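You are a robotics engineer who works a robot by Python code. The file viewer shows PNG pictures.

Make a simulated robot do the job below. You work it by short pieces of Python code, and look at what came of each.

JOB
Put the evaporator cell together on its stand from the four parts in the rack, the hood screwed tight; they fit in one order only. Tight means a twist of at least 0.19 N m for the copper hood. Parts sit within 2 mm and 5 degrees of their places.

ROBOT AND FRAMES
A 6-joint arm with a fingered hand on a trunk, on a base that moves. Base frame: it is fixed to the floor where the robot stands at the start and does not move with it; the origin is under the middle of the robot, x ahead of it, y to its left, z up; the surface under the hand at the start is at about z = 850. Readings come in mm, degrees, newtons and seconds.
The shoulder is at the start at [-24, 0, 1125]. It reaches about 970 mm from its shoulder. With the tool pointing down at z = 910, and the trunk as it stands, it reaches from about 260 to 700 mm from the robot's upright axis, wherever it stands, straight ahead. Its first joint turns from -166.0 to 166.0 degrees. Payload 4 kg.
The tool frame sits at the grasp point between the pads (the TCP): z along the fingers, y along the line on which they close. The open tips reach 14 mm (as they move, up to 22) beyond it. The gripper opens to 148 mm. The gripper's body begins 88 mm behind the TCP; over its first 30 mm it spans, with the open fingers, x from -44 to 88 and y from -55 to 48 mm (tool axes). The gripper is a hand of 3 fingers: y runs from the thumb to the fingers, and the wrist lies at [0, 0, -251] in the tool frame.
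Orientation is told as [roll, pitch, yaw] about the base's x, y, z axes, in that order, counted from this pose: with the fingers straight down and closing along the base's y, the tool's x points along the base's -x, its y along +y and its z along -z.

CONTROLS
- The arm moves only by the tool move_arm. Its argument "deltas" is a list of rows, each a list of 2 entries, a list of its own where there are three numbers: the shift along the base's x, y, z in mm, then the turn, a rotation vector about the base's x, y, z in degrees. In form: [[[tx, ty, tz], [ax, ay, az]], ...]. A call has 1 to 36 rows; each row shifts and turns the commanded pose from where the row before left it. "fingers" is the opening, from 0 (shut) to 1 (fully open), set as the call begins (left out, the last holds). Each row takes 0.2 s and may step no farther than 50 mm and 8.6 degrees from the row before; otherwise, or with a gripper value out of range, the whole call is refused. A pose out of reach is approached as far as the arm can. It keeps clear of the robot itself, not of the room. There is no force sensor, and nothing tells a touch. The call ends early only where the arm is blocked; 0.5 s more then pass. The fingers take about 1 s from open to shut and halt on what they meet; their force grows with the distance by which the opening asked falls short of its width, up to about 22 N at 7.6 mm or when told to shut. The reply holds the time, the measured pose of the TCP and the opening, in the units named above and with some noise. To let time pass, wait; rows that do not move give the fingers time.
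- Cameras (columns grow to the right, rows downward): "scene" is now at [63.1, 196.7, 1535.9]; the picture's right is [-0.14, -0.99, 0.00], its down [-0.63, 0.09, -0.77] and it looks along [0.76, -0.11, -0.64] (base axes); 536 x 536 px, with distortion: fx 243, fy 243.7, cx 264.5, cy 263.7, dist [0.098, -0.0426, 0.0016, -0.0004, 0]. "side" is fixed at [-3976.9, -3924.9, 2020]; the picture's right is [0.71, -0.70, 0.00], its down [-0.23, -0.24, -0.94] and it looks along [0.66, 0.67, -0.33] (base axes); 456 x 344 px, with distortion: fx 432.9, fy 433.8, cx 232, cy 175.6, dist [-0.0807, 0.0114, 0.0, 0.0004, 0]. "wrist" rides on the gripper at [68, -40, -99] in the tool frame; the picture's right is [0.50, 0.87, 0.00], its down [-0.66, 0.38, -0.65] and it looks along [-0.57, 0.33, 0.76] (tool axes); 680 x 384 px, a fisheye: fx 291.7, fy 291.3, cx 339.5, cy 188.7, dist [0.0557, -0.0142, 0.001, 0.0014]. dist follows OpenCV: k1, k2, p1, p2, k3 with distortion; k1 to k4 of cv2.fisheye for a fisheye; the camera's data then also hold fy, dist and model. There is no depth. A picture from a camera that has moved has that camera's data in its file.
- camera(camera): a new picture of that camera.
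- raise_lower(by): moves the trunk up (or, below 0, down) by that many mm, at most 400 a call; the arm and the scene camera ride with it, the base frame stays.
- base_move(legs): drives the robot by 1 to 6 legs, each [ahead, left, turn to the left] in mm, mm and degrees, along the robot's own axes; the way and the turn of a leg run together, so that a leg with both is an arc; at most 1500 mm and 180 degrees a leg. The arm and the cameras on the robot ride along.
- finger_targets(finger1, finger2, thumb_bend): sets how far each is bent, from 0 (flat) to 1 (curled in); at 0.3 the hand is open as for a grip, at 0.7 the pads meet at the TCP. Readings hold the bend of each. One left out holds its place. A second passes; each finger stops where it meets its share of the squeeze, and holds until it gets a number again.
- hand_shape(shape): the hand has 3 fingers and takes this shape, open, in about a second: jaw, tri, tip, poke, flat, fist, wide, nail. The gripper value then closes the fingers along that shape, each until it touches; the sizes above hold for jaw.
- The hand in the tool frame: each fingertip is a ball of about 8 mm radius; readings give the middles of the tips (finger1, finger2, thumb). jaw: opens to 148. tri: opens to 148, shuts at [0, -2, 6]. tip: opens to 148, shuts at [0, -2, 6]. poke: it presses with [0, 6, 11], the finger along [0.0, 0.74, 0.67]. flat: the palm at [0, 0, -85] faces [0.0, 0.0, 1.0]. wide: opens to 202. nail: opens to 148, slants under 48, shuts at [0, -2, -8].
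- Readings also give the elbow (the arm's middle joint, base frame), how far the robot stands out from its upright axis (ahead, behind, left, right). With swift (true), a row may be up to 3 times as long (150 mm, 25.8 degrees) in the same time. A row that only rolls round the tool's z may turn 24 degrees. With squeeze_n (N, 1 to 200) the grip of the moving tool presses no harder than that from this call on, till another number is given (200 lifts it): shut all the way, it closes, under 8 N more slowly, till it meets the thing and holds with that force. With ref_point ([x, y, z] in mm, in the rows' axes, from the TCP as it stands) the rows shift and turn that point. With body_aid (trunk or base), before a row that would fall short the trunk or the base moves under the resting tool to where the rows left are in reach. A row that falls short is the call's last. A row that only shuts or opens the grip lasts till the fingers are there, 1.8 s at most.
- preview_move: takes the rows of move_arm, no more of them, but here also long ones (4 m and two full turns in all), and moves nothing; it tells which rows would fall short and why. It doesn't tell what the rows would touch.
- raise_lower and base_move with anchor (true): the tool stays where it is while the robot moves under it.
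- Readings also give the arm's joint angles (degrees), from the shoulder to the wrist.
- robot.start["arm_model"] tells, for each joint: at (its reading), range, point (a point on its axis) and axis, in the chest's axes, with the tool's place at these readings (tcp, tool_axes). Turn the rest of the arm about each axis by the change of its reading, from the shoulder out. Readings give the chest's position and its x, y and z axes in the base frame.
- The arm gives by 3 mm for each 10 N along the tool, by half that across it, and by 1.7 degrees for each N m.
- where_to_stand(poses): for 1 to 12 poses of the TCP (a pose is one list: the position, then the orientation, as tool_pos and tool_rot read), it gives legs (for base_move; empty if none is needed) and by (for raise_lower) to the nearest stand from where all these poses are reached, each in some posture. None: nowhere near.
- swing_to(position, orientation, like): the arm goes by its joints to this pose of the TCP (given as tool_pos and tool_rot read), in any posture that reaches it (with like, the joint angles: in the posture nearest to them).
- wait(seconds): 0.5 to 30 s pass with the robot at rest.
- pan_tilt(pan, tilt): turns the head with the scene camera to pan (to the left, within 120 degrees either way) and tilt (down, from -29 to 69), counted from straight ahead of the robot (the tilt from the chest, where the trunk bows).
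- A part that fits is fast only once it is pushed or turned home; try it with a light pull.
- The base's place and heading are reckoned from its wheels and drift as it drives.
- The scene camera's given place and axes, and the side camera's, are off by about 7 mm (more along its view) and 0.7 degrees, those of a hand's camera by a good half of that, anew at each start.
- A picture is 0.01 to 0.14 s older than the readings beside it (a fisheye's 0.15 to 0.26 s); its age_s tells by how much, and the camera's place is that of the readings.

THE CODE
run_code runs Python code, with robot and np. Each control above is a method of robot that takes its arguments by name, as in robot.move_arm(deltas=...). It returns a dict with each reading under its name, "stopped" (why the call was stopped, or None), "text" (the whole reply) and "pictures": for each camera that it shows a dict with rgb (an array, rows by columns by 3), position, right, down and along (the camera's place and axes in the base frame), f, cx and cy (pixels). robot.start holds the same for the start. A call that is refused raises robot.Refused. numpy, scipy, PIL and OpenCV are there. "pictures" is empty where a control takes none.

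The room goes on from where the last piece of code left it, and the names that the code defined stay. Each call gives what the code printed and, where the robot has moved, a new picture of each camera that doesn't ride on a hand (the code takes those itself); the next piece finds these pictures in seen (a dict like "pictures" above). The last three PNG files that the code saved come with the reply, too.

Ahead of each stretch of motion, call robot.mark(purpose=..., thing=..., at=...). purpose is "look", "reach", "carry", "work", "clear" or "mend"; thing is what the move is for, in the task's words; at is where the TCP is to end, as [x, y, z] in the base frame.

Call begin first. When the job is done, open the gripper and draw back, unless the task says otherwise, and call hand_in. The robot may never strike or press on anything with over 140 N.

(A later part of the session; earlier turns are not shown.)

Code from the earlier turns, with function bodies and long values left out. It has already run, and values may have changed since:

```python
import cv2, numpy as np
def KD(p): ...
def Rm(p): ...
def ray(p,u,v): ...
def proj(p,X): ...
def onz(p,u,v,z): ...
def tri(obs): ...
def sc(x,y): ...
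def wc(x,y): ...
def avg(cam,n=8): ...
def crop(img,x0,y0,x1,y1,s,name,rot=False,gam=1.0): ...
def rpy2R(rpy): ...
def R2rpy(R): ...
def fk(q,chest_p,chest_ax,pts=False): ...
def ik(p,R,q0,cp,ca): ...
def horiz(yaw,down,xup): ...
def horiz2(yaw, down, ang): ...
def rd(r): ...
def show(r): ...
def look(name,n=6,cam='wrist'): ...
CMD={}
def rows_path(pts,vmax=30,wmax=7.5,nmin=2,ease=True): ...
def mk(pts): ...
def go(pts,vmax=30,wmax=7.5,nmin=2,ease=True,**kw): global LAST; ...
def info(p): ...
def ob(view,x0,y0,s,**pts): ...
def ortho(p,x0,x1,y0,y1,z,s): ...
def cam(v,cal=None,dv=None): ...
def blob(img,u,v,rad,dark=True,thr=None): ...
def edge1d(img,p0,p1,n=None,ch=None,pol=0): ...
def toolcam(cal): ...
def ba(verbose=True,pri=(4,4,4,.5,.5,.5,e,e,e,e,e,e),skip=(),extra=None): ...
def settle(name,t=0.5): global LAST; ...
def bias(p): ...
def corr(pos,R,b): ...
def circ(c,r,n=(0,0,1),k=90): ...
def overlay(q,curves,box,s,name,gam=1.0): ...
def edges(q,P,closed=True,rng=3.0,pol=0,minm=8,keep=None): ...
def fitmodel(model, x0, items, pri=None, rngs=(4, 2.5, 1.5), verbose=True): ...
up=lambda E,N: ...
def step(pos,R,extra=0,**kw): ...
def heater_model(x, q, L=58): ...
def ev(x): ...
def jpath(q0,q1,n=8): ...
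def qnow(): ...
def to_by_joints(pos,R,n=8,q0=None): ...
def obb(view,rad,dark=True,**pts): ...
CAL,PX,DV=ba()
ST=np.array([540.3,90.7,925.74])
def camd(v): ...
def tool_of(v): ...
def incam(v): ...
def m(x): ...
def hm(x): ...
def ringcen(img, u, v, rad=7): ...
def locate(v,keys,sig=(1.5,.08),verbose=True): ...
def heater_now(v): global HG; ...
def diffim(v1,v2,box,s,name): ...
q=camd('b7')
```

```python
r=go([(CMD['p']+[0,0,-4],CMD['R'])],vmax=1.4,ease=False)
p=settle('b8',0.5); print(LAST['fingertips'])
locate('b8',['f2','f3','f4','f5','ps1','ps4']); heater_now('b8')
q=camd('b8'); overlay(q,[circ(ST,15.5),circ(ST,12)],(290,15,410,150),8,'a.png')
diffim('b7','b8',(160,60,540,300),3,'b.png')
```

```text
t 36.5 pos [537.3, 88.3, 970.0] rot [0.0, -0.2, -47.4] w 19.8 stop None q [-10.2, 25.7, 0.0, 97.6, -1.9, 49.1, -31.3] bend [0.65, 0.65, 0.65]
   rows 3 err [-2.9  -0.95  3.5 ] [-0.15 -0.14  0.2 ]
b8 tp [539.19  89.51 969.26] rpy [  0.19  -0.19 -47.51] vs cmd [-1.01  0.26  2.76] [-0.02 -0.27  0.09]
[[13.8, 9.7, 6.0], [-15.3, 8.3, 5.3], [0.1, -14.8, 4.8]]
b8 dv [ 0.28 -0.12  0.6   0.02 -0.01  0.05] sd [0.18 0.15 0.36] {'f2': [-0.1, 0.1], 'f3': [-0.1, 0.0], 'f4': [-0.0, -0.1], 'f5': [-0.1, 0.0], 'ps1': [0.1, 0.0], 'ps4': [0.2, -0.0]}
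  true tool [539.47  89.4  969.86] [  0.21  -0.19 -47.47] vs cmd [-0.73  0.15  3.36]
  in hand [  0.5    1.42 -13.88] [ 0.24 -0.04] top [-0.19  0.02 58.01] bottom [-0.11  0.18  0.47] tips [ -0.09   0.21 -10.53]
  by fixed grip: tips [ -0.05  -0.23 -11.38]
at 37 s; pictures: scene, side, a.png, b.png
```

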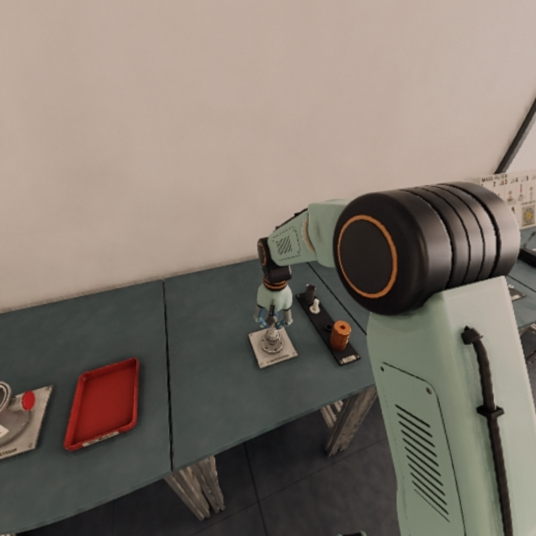

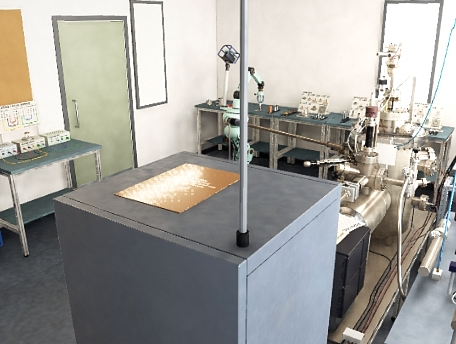

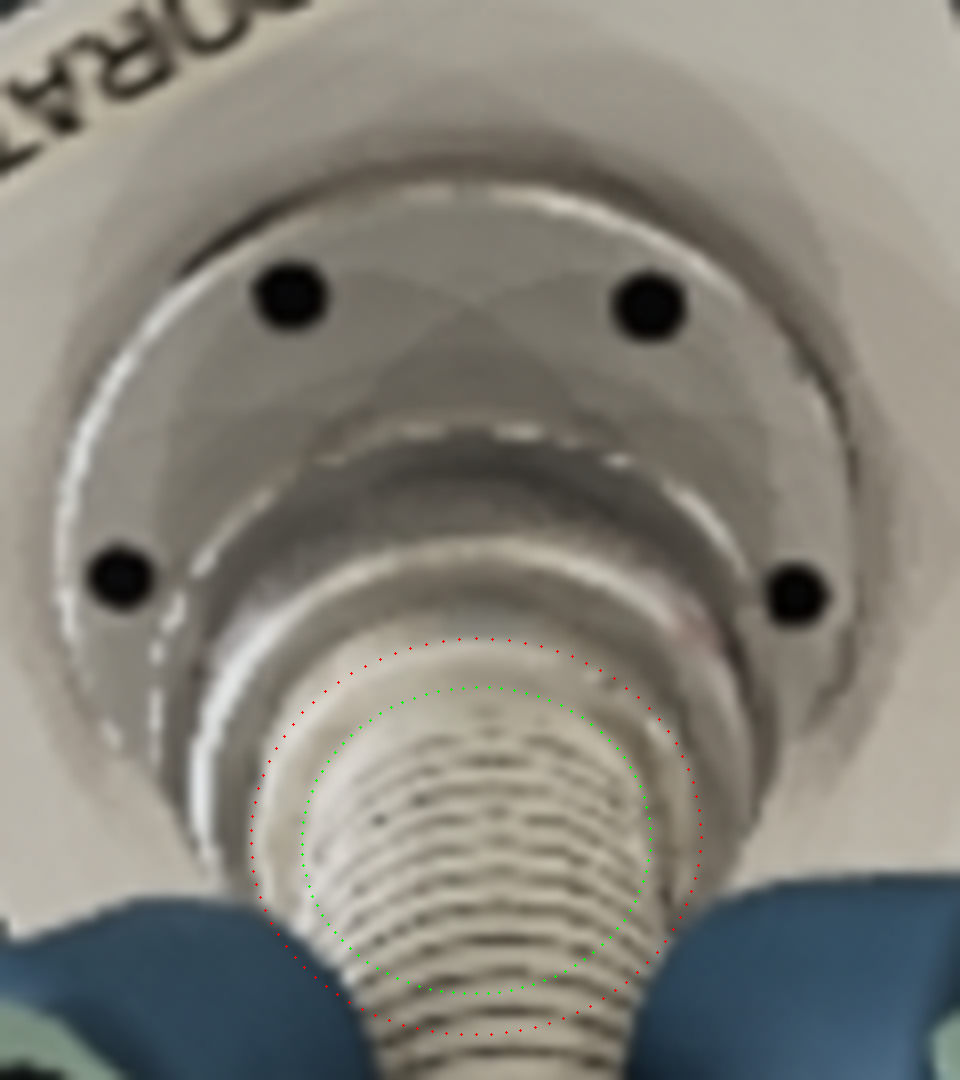

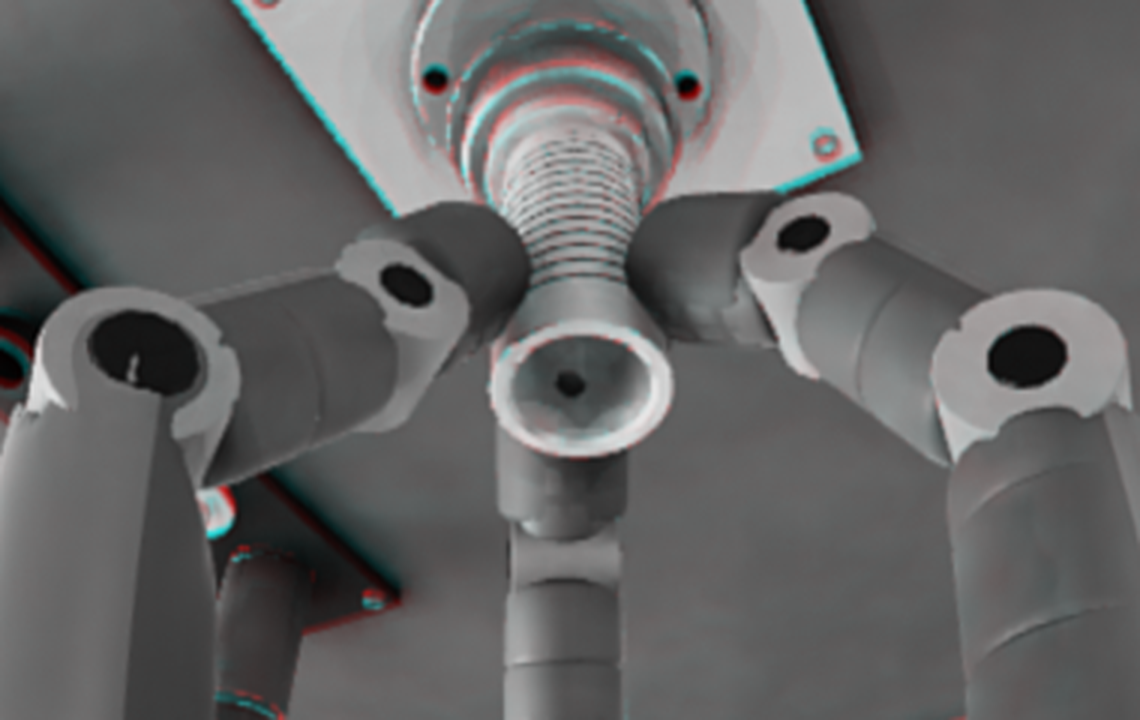

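```python
r=go([(CMD['p']+[0,0,-3],CMD['R'])],vmax=1.5,ease=False)
p=settle('b9',0.5); print(LAST['fingertips'])
locate('b9',['f2','f3','f4','f5','ps1','ps4']); heater_now('b9')
diffim('b8','b9',(160,60,540,300),3,'b.png')
```

```text
t 37.7 pos [539.9, 88.9, 969.8] rot [0.1, -0.2, -47.4] w 19.8 stop None q [-10.2, 25.8, 0.0, 97.6, -1.9, 48.8, -31.3] bend [0.65, 0.65, 0.65]
   rows 2 err [-0.3  -0.35  6.3 ] [-0.08 -0.21  0.2 ]
b9 tp [538.84  89.9  969.77] rpy [  0.2   -0.28 -47.45] vs cmd [-1.36  0.65  6.27] [-0.07 -0.34  0.15]
[[13.8, 9.7, 6.0], [-15.3, 8.3, 5.3], [0.1, -14.8, 4.8]]
b9 dv [ 0.65 -0.32 -0.58  0.03 -0.02  0.01] sd [0.19 0.16 0.39] {'f2': [-0.1, -0.0], 'f3': [-0.1, -0.0], 'f4': [0.0, 0.0], 'f5': [-0.1, 0.0], 'ps1': [0.2, -0.0], 'ps4': [0.2, 0.0]}
  true tool [539.49  89.57 969.2 ] [  0.24  -0.27 -47.44] vs cmd [-0.71  0.32  5.7 ]
  in hand [  0.64   1.38 -14.72] [ 0.12 -0.11] top [-0.32  0.29 58.18] bottom [-0.13  0.27  0.65] tips [ -0.1    0.26 -10.35]
  by fixed grip: tips [  0.04  -0.09 -12.04]
at 38 s; pictures: scene, side, b.png
```

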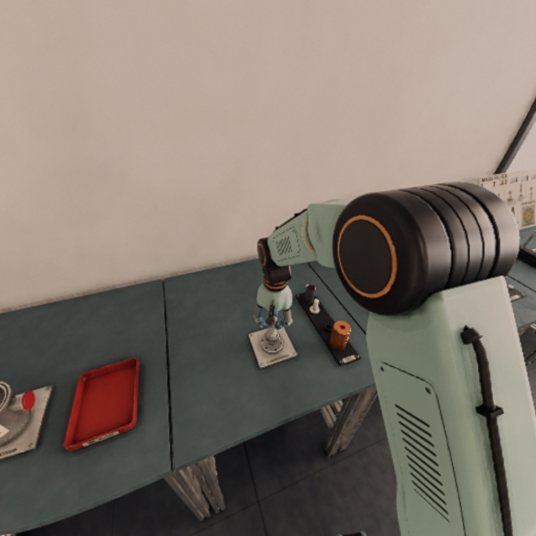

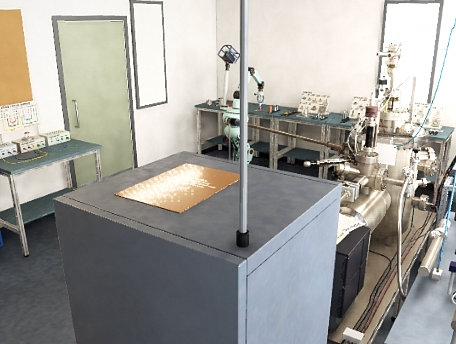

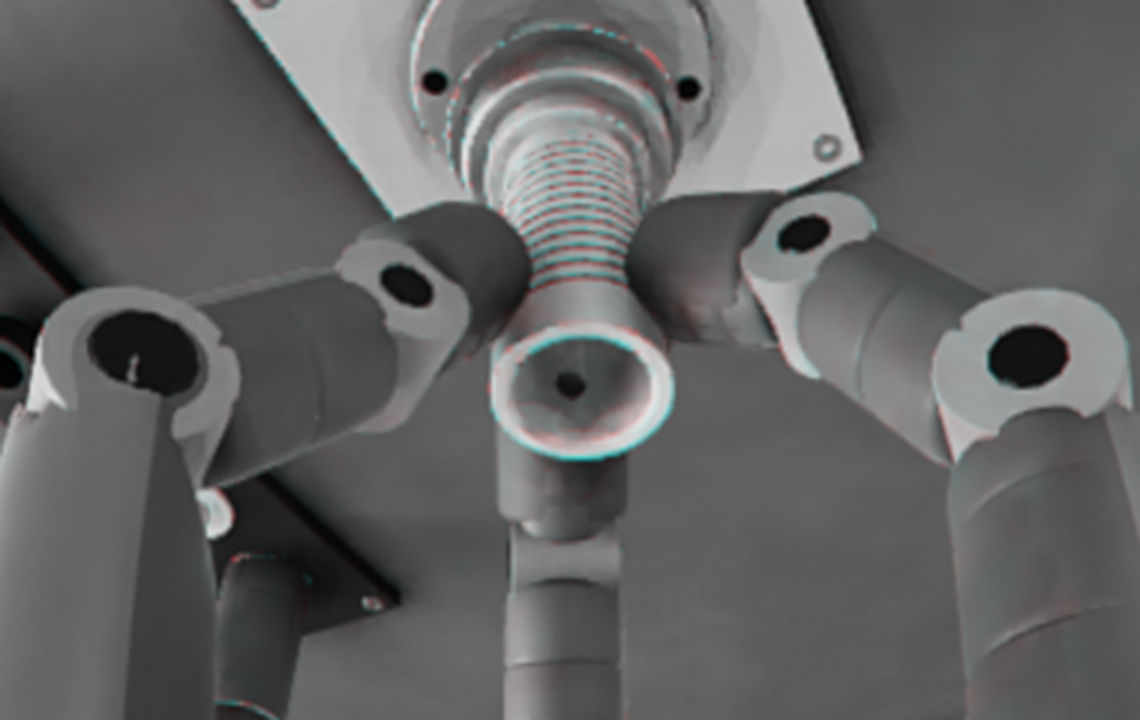

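```python
r=go([([540.0,89.3,972.0],CMD['R'])],vmax=3,ease=False)
p=settle('b10',0.5)
locate('b10',['f2','f3','f4','f5','ps1','ps4']); heater_now('b10')
q3=camd('a3'); q6=camd('a6'); qb=camd('b2'); q1=camd('a1'); q0=camd('a0')
def m(x): return dict(o=circ(x[:3],x[3]),i=circ(x[:3],x[4]),b=circ([x[0],x[1],x[5]],x[3]))
lf=lambda E,N:(N[:,0]<-0.7)
SH=fitmodel(m,[*PX['shl'],17,15.5,862],[(q3,'o',-1,None),(q3,'i',1,None),(qb,'o',-1,None),(qb,'i',1,None),(q1,'o',-1,None)],pri=[1,1,1,2,2,.01],rngs=(2,1.5))
def mc(x): return dict(lip=circ([x[0],x[1],x[2]],x[3]),top=circ([x[0],x[1],x[4]],x[5]),sh=circ([x[0],x[1],x[6]],x[7]))
nb=lambda E,N:(N@np.array([.8,.6])<0.3)
CR=fitmodel(mc,[653,-89,864,16,908,5.5,903,8],[(q3,'lip',-1,nb),(q6,'lip',-1,nb),(q1,'lip',-1,lambda E,N:N[:,1]<.4),(q0,'lip',-1,lambda E,N:N[:,1]<.4),(q3,'top',-1,None),(q6,'top',-1,None)],pri=[5,5,2,3,8,2,.01,.01],rngs=(6,4,2,1.5))
overlay(q3,list(m(SH).values())+list(mc(CR).values()),(415,0,615,90),6,'a.png')
overlay(q1,list(m(SH).values())+list(mc(CR).values()),(335,135,415,240),8,'b.png')
```

```text
t 39.1 pos [538.0, 88.5, 971.4] rot [0.0, -0.1, -47.4] w 19.7 stop None q [-10.2, 25.6, 0.0, 97.5, -1.9, 49.4, -31.2] bend [0.65, 0.65, 0.65]
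   rows 3 err [-2.  -0.8 -0.6] [-0.07 -0.07  0.2 ]
b10 tp [539.9   90.13 971.71] rpy [  0.08  -0.13 -47.47] vs cmd [-0.1   0.83 -0.29] [-0.04 -0.15  0.13]
b10 dv [-0.51 -0.65 -0.9   0.    0.    0.04] sd [0.17 0.15 0.31] {'f2': [-0.1, 0.1], 'f3': [-0.1, 0.0], 'f4': [0.0, -0.1], 'f5': [0.0, 0.0], 'ps1': [0.2, -0.0], 'ps4': [0.0, -0.1]}
  true tool [539.39  89.48 970.81] [  0.08  -0.13 -47.43] vs cmd [-0.61  0.18 -1.19]
  in hand [  0.92   1.03 -13.71] [-0.08  0.32] top [-0.81  0.17 58.79] bottom [-0.37  0.29  1.25] tips [-0.29  0.32 -9.75]
  by fixed grip: tips [ -0.26  -0.18 -10.43]
fit [704.93 -80.34 929.31  17.8   15.26 862.  ] sd [0.33 0.18 0.34 0.1  0.09 0.01] [('o', 84, 0.62), ('i', 87, 0.32), ('o', 80, 0.3), ('i', 90, 0.31), ('o', 81, 0.43)]
fit [656.56 -88.01 865.52  17.01 912.61   6.36 903.     8.  ] sd [0.19 0.15 0.51 0.11 0.45 0.07 0.01 0.01] [('lip', 53, 0.13), ('lip', 32, 0.17), ('lip', 54, 0.14), ('lip', 55, 0.12), ('top', 68, 0.28), ('top', 68, 0.14)]
at 40 s; pictures: scene, side, a.png, b.png
```

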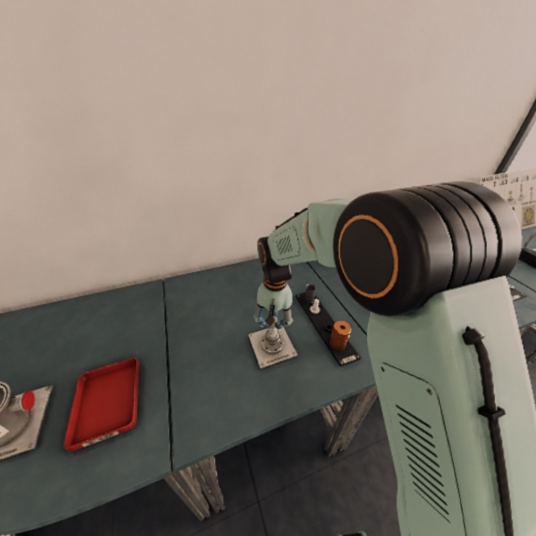

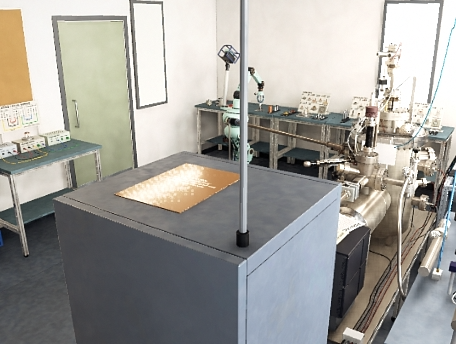

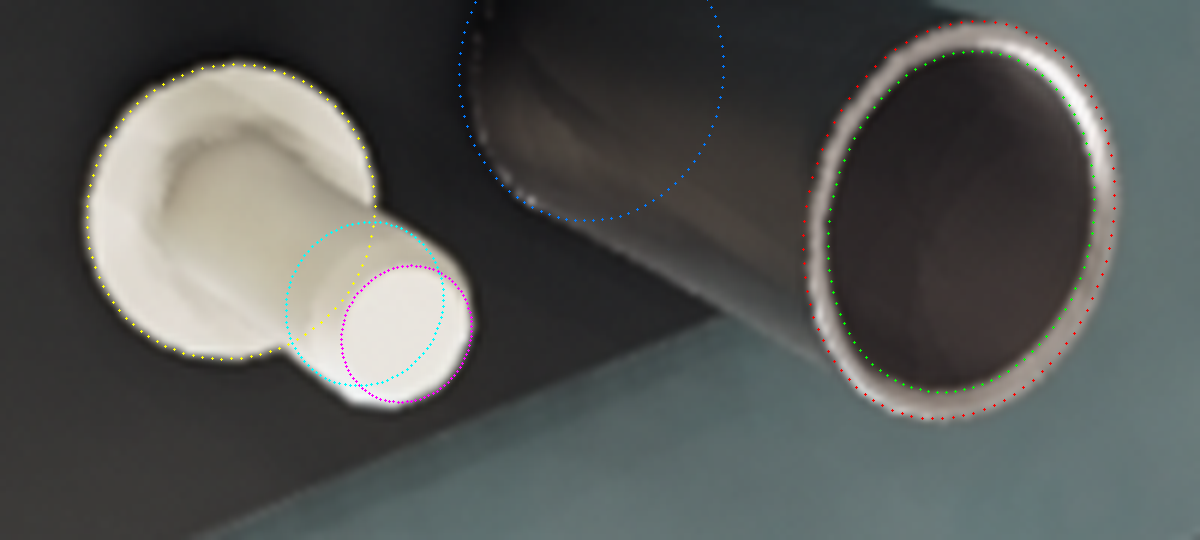

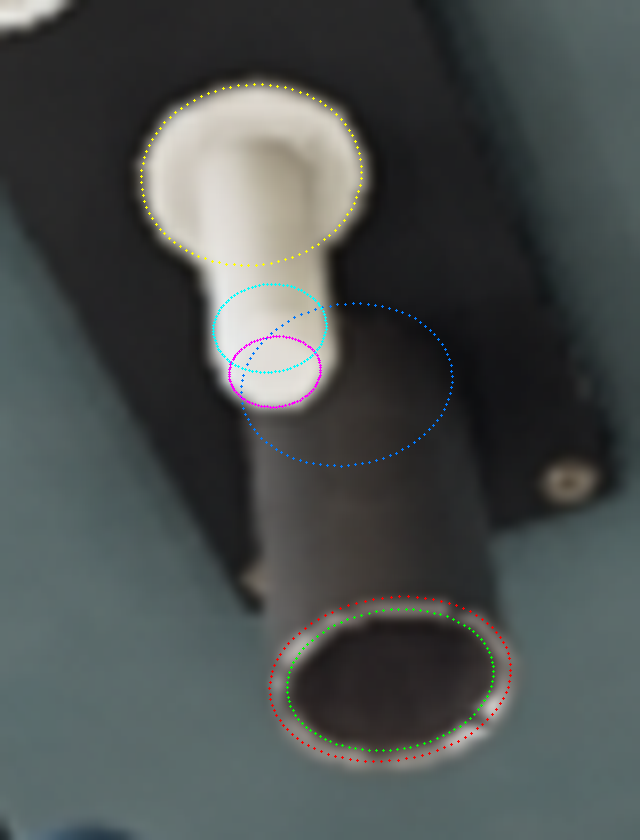

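```python
robot.mark(purpose='clear',thing='heater',at=[540,89,1010])
r=step([540,89.3,971.2],CMD['R'],extra=1,fingers=0.39)
r=go([([541,88,1008],[0,0,-47])],vmax=20)
p=settle('b11',0.5)
locate('b11',['f2','f3','f4','f5','ps1','ps4'])
q=camd('b11')
def m(x): return dict(o=circ(x[:3],11.95),i=circ(x[:3],9.36))
HT=fitmodel(m,ST+[0,0,58],[(q,'o',0,None),(q,'i',1,None)]); print('heater top rel',HT-ST)
overlay(q,list(m(HT).values()),(280,10,420,190),6,'a.png')
robot.mark(purpose='reach',thing='shield',at=[705,-80,916])
r=go([([600,30,1015],[0,0,-39]),([690,-68,985],[0,0,-27]),([705.5,-80.3,958],[0,0,-25])],vmax=35)
p=settle('c1',0.6)
crop(p['rgb'],0,0,680,384,2,'b.png')
```

```text
t 41.0 pos [538.1, 88.5, 971.6] rot [0.0, 0.0, -47.5] w 57.7 stop None q [-10.2, 25.6, 0.0, 97.5, -1.9, 49.3, -31.2] bend [0.55, 0.55, 0.55]
[[32.2, 17.7, 6.3], [-32.2, 18.3, 5.6], [-0.1, -35.9, 5.9]]
t 41.9 pos [538.5, 87.4, 1008.6] rot [0.2, -0.2, -47.0] w 57.7 stop None q [-10.1, 22.6, 0.0, 95.8, -1.7, 53.9, -31.9] bend [0.55, 0.55, 0.55]
   rows 2 err [-2.5 -0.6  0.6] [-0.01 -0.28  0.  ]
b11 tp [ 539.31   89.23 1008.52] rpy [  0.11  -0.29 -47.03] vs cmd [-1.69  1.23  0.52] [-0.14 -0.28 -0.03]
b11 dv [ 0.34 -0.71 -1.79  0.01 -0.01  0.  ] sd [0.22 0.2  0.42] {'f2': [-0.0, 0.0], 'f3': [-0.1, -0.0], 'f4': [-0.0, -0.0], 'f5': [-0.1, 0.0], 'ps1': [0.2, -0.0], 'ps4': [0.0, 0.0]}
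  true tool [ 539.65   88.52 1006.74] [  0.13  -0.29 -47.03] vs cmd [-1.35  0.52 -1.26]
fit [539.58  90.96 984.33] sd [0.43 0.13 0.72] [('o', 78, 0.44), ('i', 89, 0.48)]
heater top rel [-0.72  0.26 58.59]
t 44.7 pos [702.9, -81.3, 959.4] rot [-0.1, -0.1, -25.3] w 57.7 stop None q [6.9, 52.9, 0.0, 47.0, 0.7, 72.7, -71.8] bend [0.55, 0.55, 0.55]
   rows 10 err [-2.6 -1.   1.4] [-0.13 -0.05 -0.3 ]
c1 tp [703.88 -81.09 959.  ] rpy [ -0.16  -0.18 -25.29] vs cmd [-1.62 -0.79  1.  ] [-0.22 -0.09 -0.29]
at 45 s; pictures: scene, side, a.png, b.png
```

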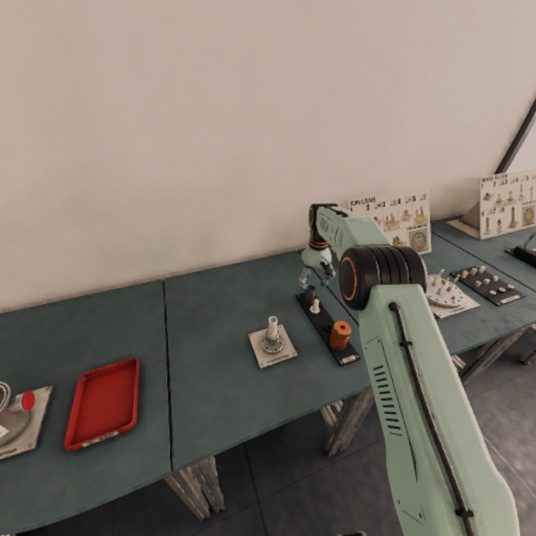

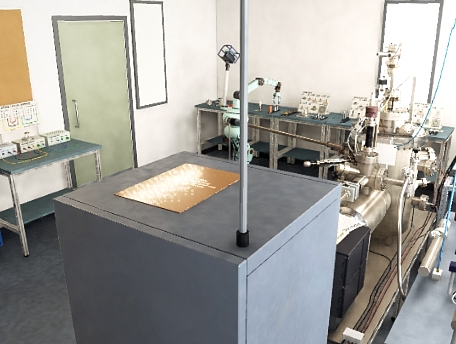

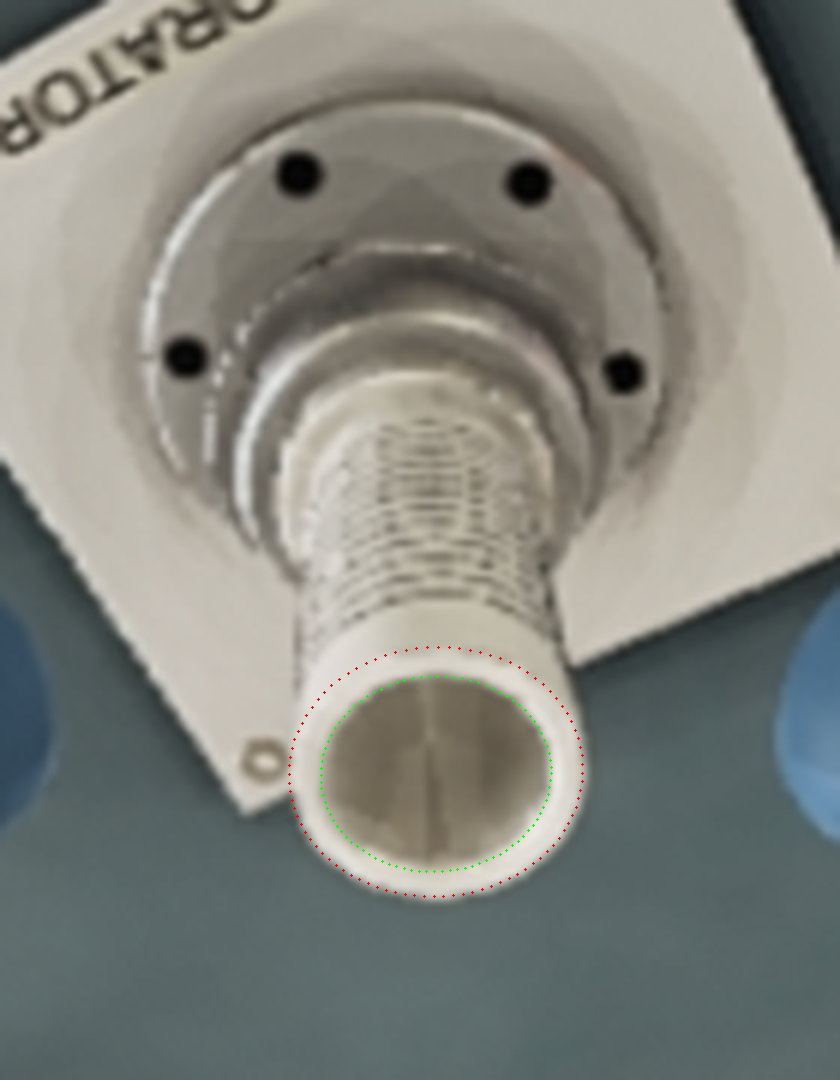

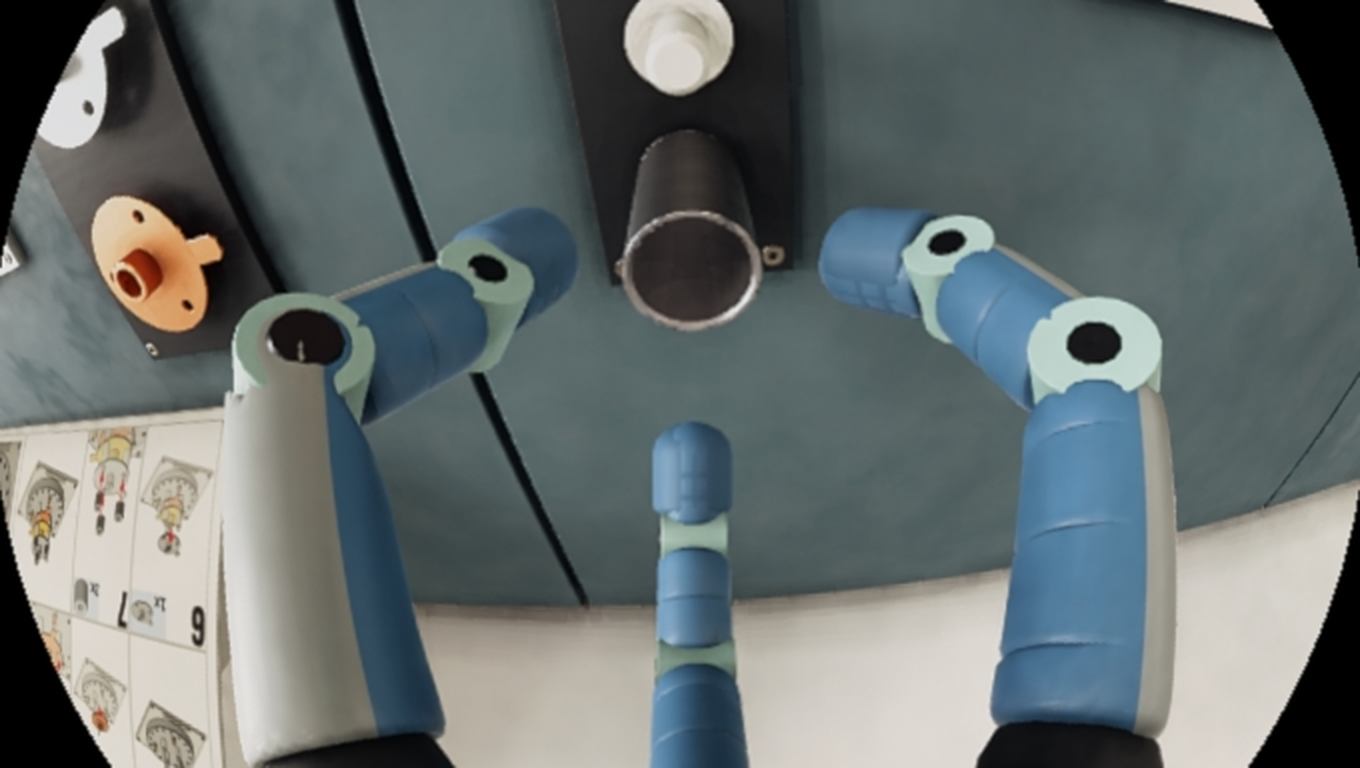

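```python
qc=cam('c1')
def ms(x): return dict(o=circ(x[:3],x[3]),i=circ(x[:3],x[4]),b=circ([x[0],x[1],x[5]],x[3]))
x=fitmodel(ms,SH,[(qc,'o',0,None),(qc,'i',1,None),(qc,'b',0,lambda E,N:N[:,1]<-.3)],pri=[3,3,.6,1,1,3],rngs=(3,2,1.5))
print('shield rel tool',x[:3]-qc['tp'])
def mc(x): return dict(lip=circ([x[0],x[1],x[2]],x[3]),top=circ([x[0],x[1],x[4]],x[5]),sh=circ([x[0],x[1],x[4]-x[6]],x[7]))
y=fitmodel(mc,[*CR[:6],4,8.5],[(qc,'lip',-1,lambda E,N:N[:,1]<.6),(qc,'top',-1,None)],pri=[5,5,.3,.3,1,.3,.01,.01],rngs=(3,2,1.5))
overlay(qc,list(ms(x).values())+list(mc(y).values()),(285,0,405,175),6,'a.png',gam=.8)
crop(qc['rgb'],300,0,380,60,12,'b.png',gam=1.8)
SHc=x
```

```text
fit [705.53 -82.04 929.27  17.66  15.66 864.11] sd [0.37 0.1  0.61 0.13 0.11 1.21] [('o', 69, 0.32), ('i', 81, 0.24), ('b', 24, 0.19)]
shield rel tool [  1.65  -0.95 -29.74]
fit [657.24 -89.75 865.54  16.99 909.57   8.1    4.     8.5 ] sd [0.31 0.08 0.32 0.11 1.71 0.12 0.01 0.01] [('lip', 37, 0.12), ('top', 59, 0.13)]
at 45 s; pictures: a.png, b.png
```

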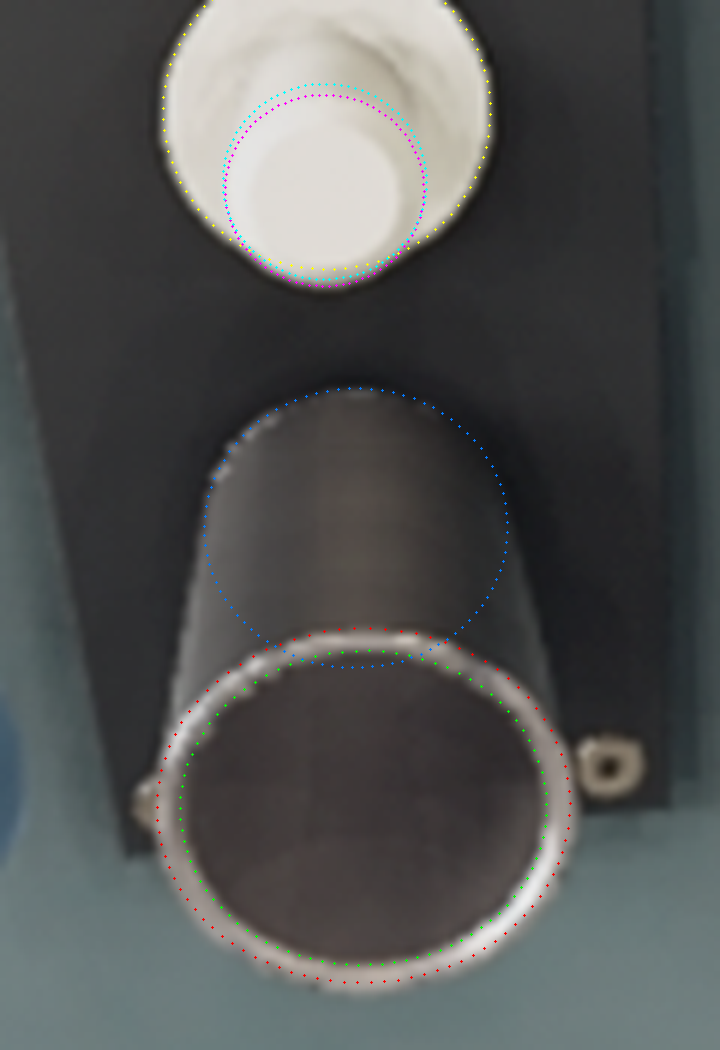

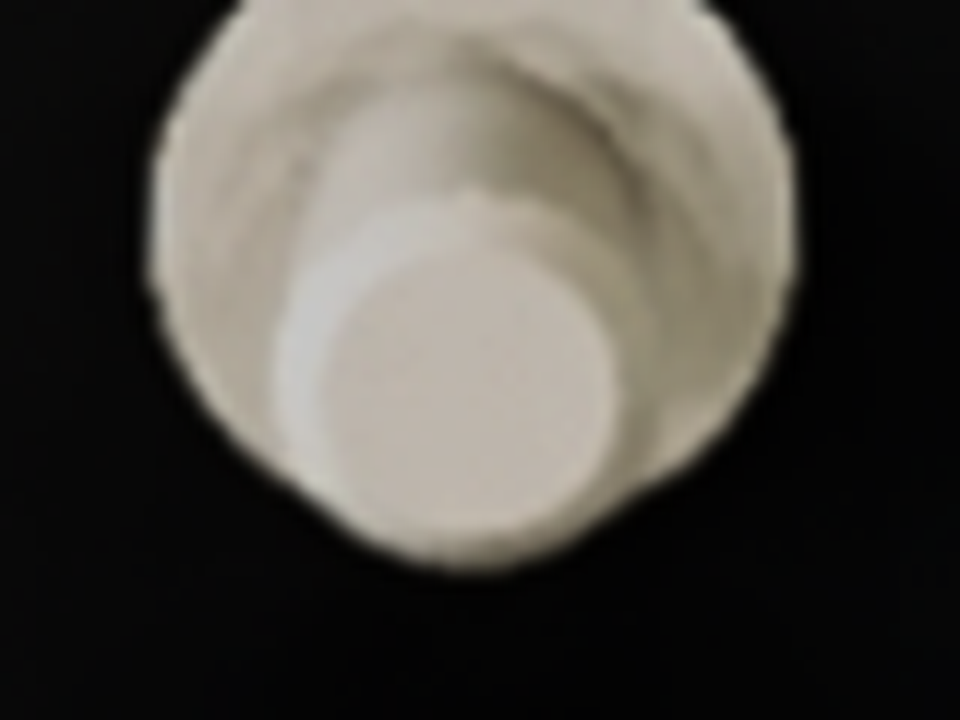

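```python
tgt=CMD['p']+[1.6,-1.7,0]; tgt[2]=917
r=go([([tgt[0],tgt[1],945],[0,0,-25]),(tgt,[0,0,-25])],vmax=14)
p=settle('c2',0.5); q=cam('c2')
x=fitmodel(ms,SHc,[(q,'o',0,None),(q,'i',1,None),(q,'b',0,lambda E,N:N[:,1]<-.3)],pri=[3,3,1.5,.1,.1,3],rngs=(4,2,1.5))
print('shield in tool',q['tR'].T@(x[:3]-q['tp']),'world rel',x[:3]-q['tp'])
overlay(q,list(ms(x).values()),(240,20,460,290),4,'a.png',gam=.8)
```

```text
t 46.4 pos [704.4, -82.0, 916.4] rot [-0.1, -0.2, -25.3] w 57.7 stop None q [6.9, 55.6, 0.0, 48.6, 0.7, 68.2, -71.8] bend [0.55, 0.55, 0.55]
   rows 3 err [-2.7  0.  -0.6] [-0.18 -0.14 -0.3 ]
c2 tp [703.97 -82.75 917.  ] rpy [ -0.32  -0.18 -25.29] vs cmd [-3.13 -0.75 -0.  ] [-0.37 -0.03 -0.29]
fit [704.88 -82.13 929.59  17.77  15.62 864.21] sd [0.7  0.13 0.8  0.19 0.14 1.49] [('o', 73, 0.53), ('i', 86, 0.22), ('b', 23, 0.34)]
shield in tool [ -0.6    0.88 -12.6 ] world rel [ 0.91  0.62 12.59]
at 47 s; pictures: scene, side, a.png
```

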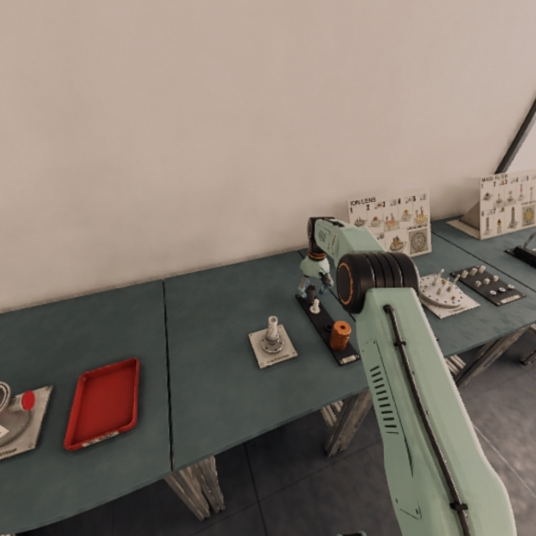

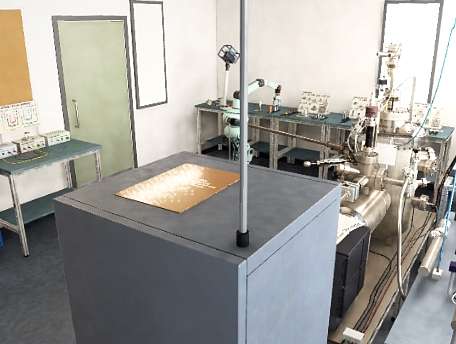

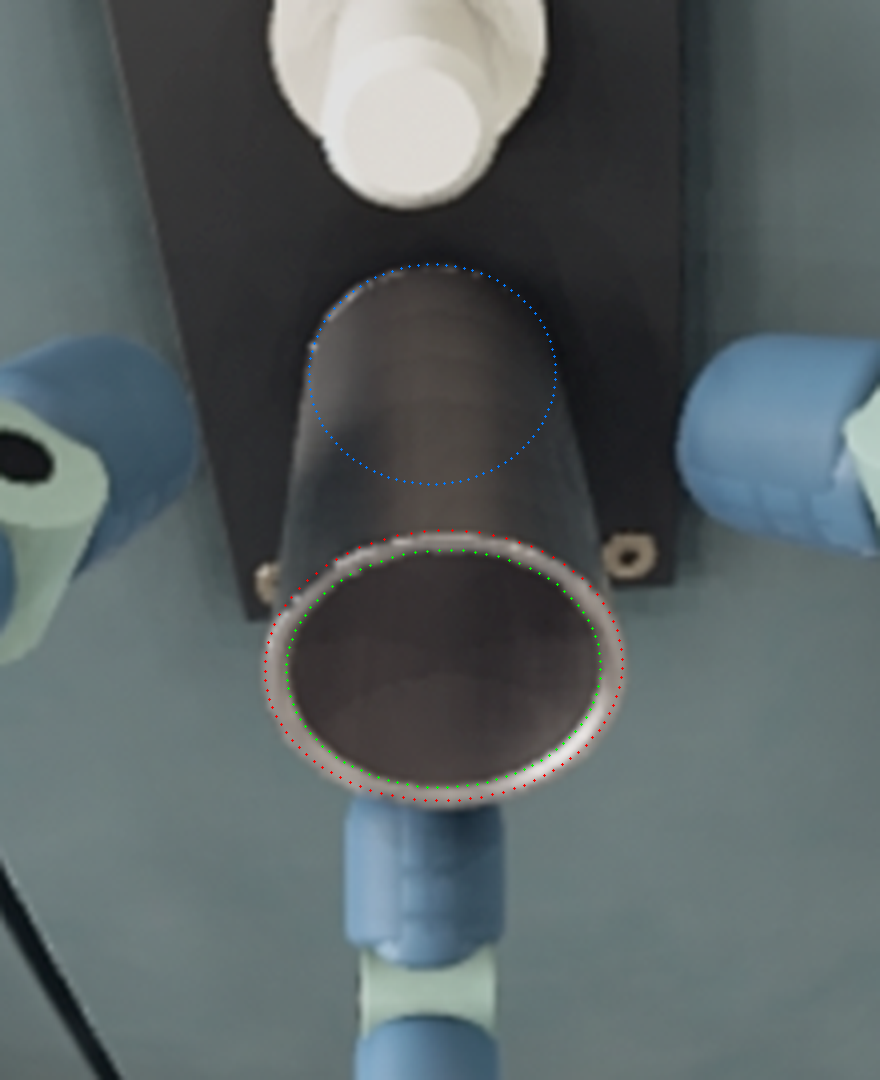

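```python
r=step(CMD['p']+[0.6,0,0],CMD['R'],extra=4,fingers=0,squeeze_n=10)
p=settle('c3',0.5); print(LAST['fingertips'],LAST['grip_width'])
SL=65.4
def sm(x):
    n=np.array([x[3],x[4],1.]);n/=np.linalg.norm(n)
    return dict(o=circ(x[:3],17.77,n),i=circ(x[:3],15.62,n),b=circ(x[:3]+n*SL,17.77,n))
def shield_in_hand(v,x0):
    q=incam(v)
    x=fitmodel(sm,x0,[(q,'o',0,None),(q,'i',1,None),(q,'b',0,lambda E,N:N[:,1]<-0.2)],pri=[5,5,1.5,.2,.2],rngs=(4,2,1.5),verbose=False)
    print('  in hand',x[:3],np.degrees(x[3:]),'bottom',x[:3]+SL*np.array([x[3],x[4],1])); return x
SG=shield_in_hand('c3',[0,1,-12.6,0,0])
overlay(incam('c3'),list(sm(SG).values()),(240,20,460,290),4,'a.png',gam=.8)
assert 26<LAST['grip_width']<38 and np.hypot(*np.degrees(SG[3:]))<3
robot.mark(purpose='carry',thing='shield',at=[540,90,972])
r=go([(CMD['p']+[0,0,20],CMD['R']),(CMD['p']+[-3,6,65],CMD['R'])],vmax=16)
p=settle('c4',0.5); print(LAST['fingertips'],LAST['grip_width'])
SG=shield_in_hand('c4',SG)
overlay(incam('c4'),list(sm(SG).values()),(240,0,460,270),4,'b.png',gam=.8)
```

```text
t 49.2 pos [703.9, -83.8, 916.7] rot [-0.2, -0.2, -25.3] w 31.1 stop None q [6.9, 55.8, 0.0, 48.2, 0.7, 68.4, -71.8] bend [0.61, 0.62, 0.62]
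[[20.5, 12.3, 4.8], [-20.6, 11.7, 7.1], [0.2, -21.1, 6.0]]
c3 tp [704.64 -81.88 915.38] rpy [ -0.32  -0.16 -25.26] vs cmd [-3.06  0.12 -1.62] [-0.35 -0.01 -0.26]
[[20.5, 12.3, 4.8], [-20.6, 11.7, 7.1], [0.2, -21.1, 6.0]] 31.4
  in hand [  0.22   2.23 -12.59] [ 0.21 -0.32] bottom [ 0.45  1.87 52.81]
t 51.2 pos [703.5, -76.5, 982.1] rot [-0.1, -0.2, -25.3] w 30.2 stop None q [6.5, 51.8, 0.0, 45.3, 0.6, 75.2, -71.3] bend [0.61, 0.62, 0.63]
   rows 6 err [-1.2 -0.5  0.1] [-0.18 -0.14 -0.3 ]
c4 tp [704.35 -75.34 980.57] rpy [ -0.26  -0.21 -25.26] vs cmd [-0.35  0.66 -1.43] [-0.33 -0.08 -0.26]
[[22.1, 13.0, 5.7], [-18.9, 12.1, 4.5], [-0.2, -20.0, 5.9]] 30.2
  in hand [  0.86   2.52 -12.61] [-0.54 -0.01] bottom [ 0.25  2.51 52.79]
at 52 s; pictures: scene, side, a.png, b.png
```

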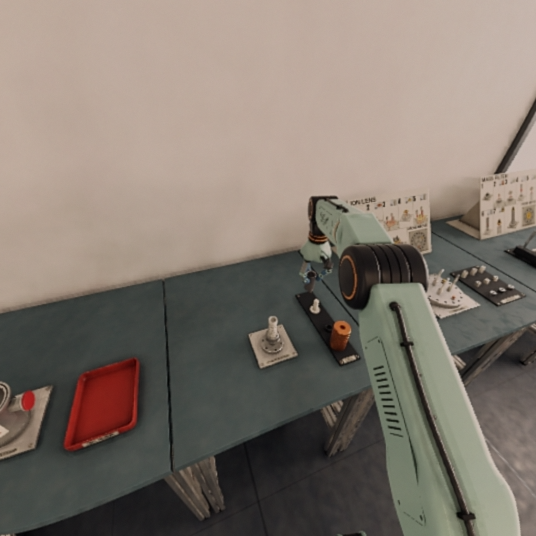

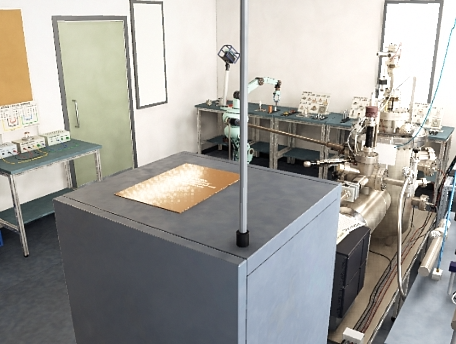

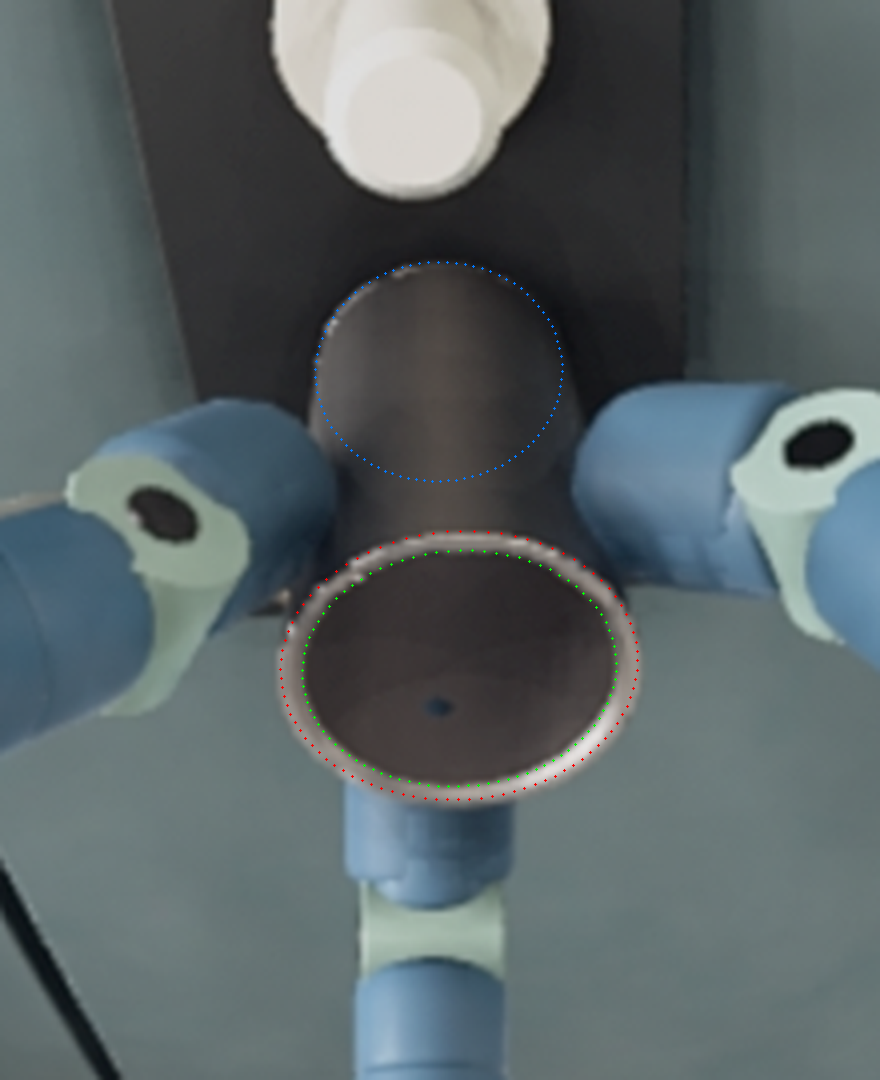

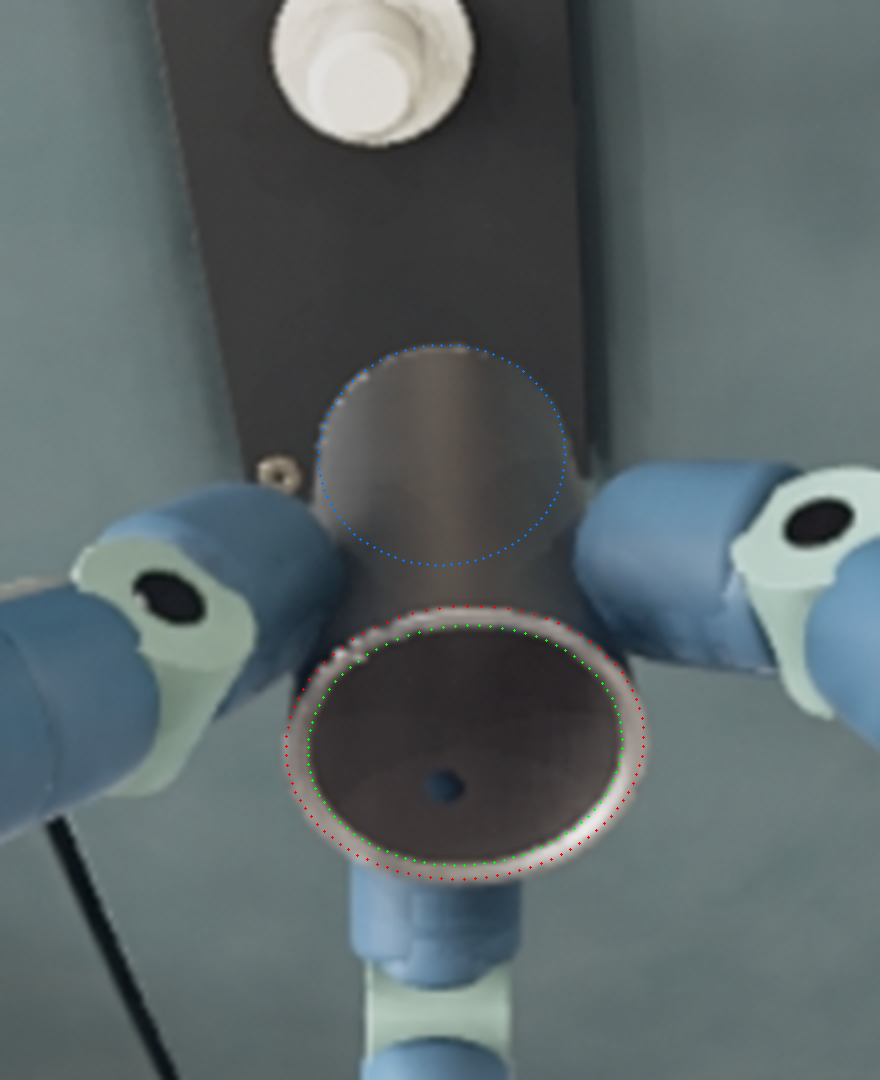

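```python
r=go([([660,-20,1030],[0,0,-31]),([565,70,1056],[0,0,-43]),([539.5,88.5,1047],[0,0,-45])],vmax=32)
p=settle('c5',0.6)
def shield_now(v,keys=('f2','f3','f4','f5','ps1','ps4')):
    global SG
    tp,tR=locate(v,list(keys)); SG=shield_in_hand(v,SG); n=np.array([SG[3],SG[4],1.])
    print('  top',tp+tR@SG[:3]-ST,'bottom',tp+tR@(SG[:3]+n*SL)-ST)
shield_now('c5')
overlay(incam('c5'),list(sm(SG).values()),(240,0,460,270),4,'a.png')
```

```text
t 54.2 pos [539.1, 88.6, 1047.2] rot [0.1, -0.2, -45.3] w 30.2 stop None q [-10.4, 19.9, 0.0, 93.0, -1.7, 59.4, -33.6] bend [0.61, 0.62, 0.63]
   rows 10 err [-0.4  0.1  0.2] [-0.07 -0.21 -0.3 ]
c5 tp [ 539.09   89.28 1047.39] rpy [  0.17  -0.14 -45.24] vs cmd [-0.41  0.78  0.39] [ 0.02 -0.22 -0.24]
c5 dv [ 0.73  0.01 -0.66  0.01 -0.01  0.02] sd [0.28 0.26 0.58] {'f2': [-0.1, 0.1], 'f3': [-0.1, 0.0], 'f4': [-0.0, 0.0], 'f5': [0.1, -0.1], 'ps1': [0.2, -0.0], 'ps4': [0.0, -0.0]}
  true tool [ 539.83   89.29 1046.73] [  0.18  -0.14 -45.22] vs cmd [ 0.33  0.79 -0.27]
  in hand [  0.47   2.76 -12.26] [-0.43  0.25] bottom [-0.02  3.05 53.14]
  top [  1.11   0.86 133.25] bottom [ 1.92  0.75 67.86]
at 55 s; pictures: scene, side, a.png
```

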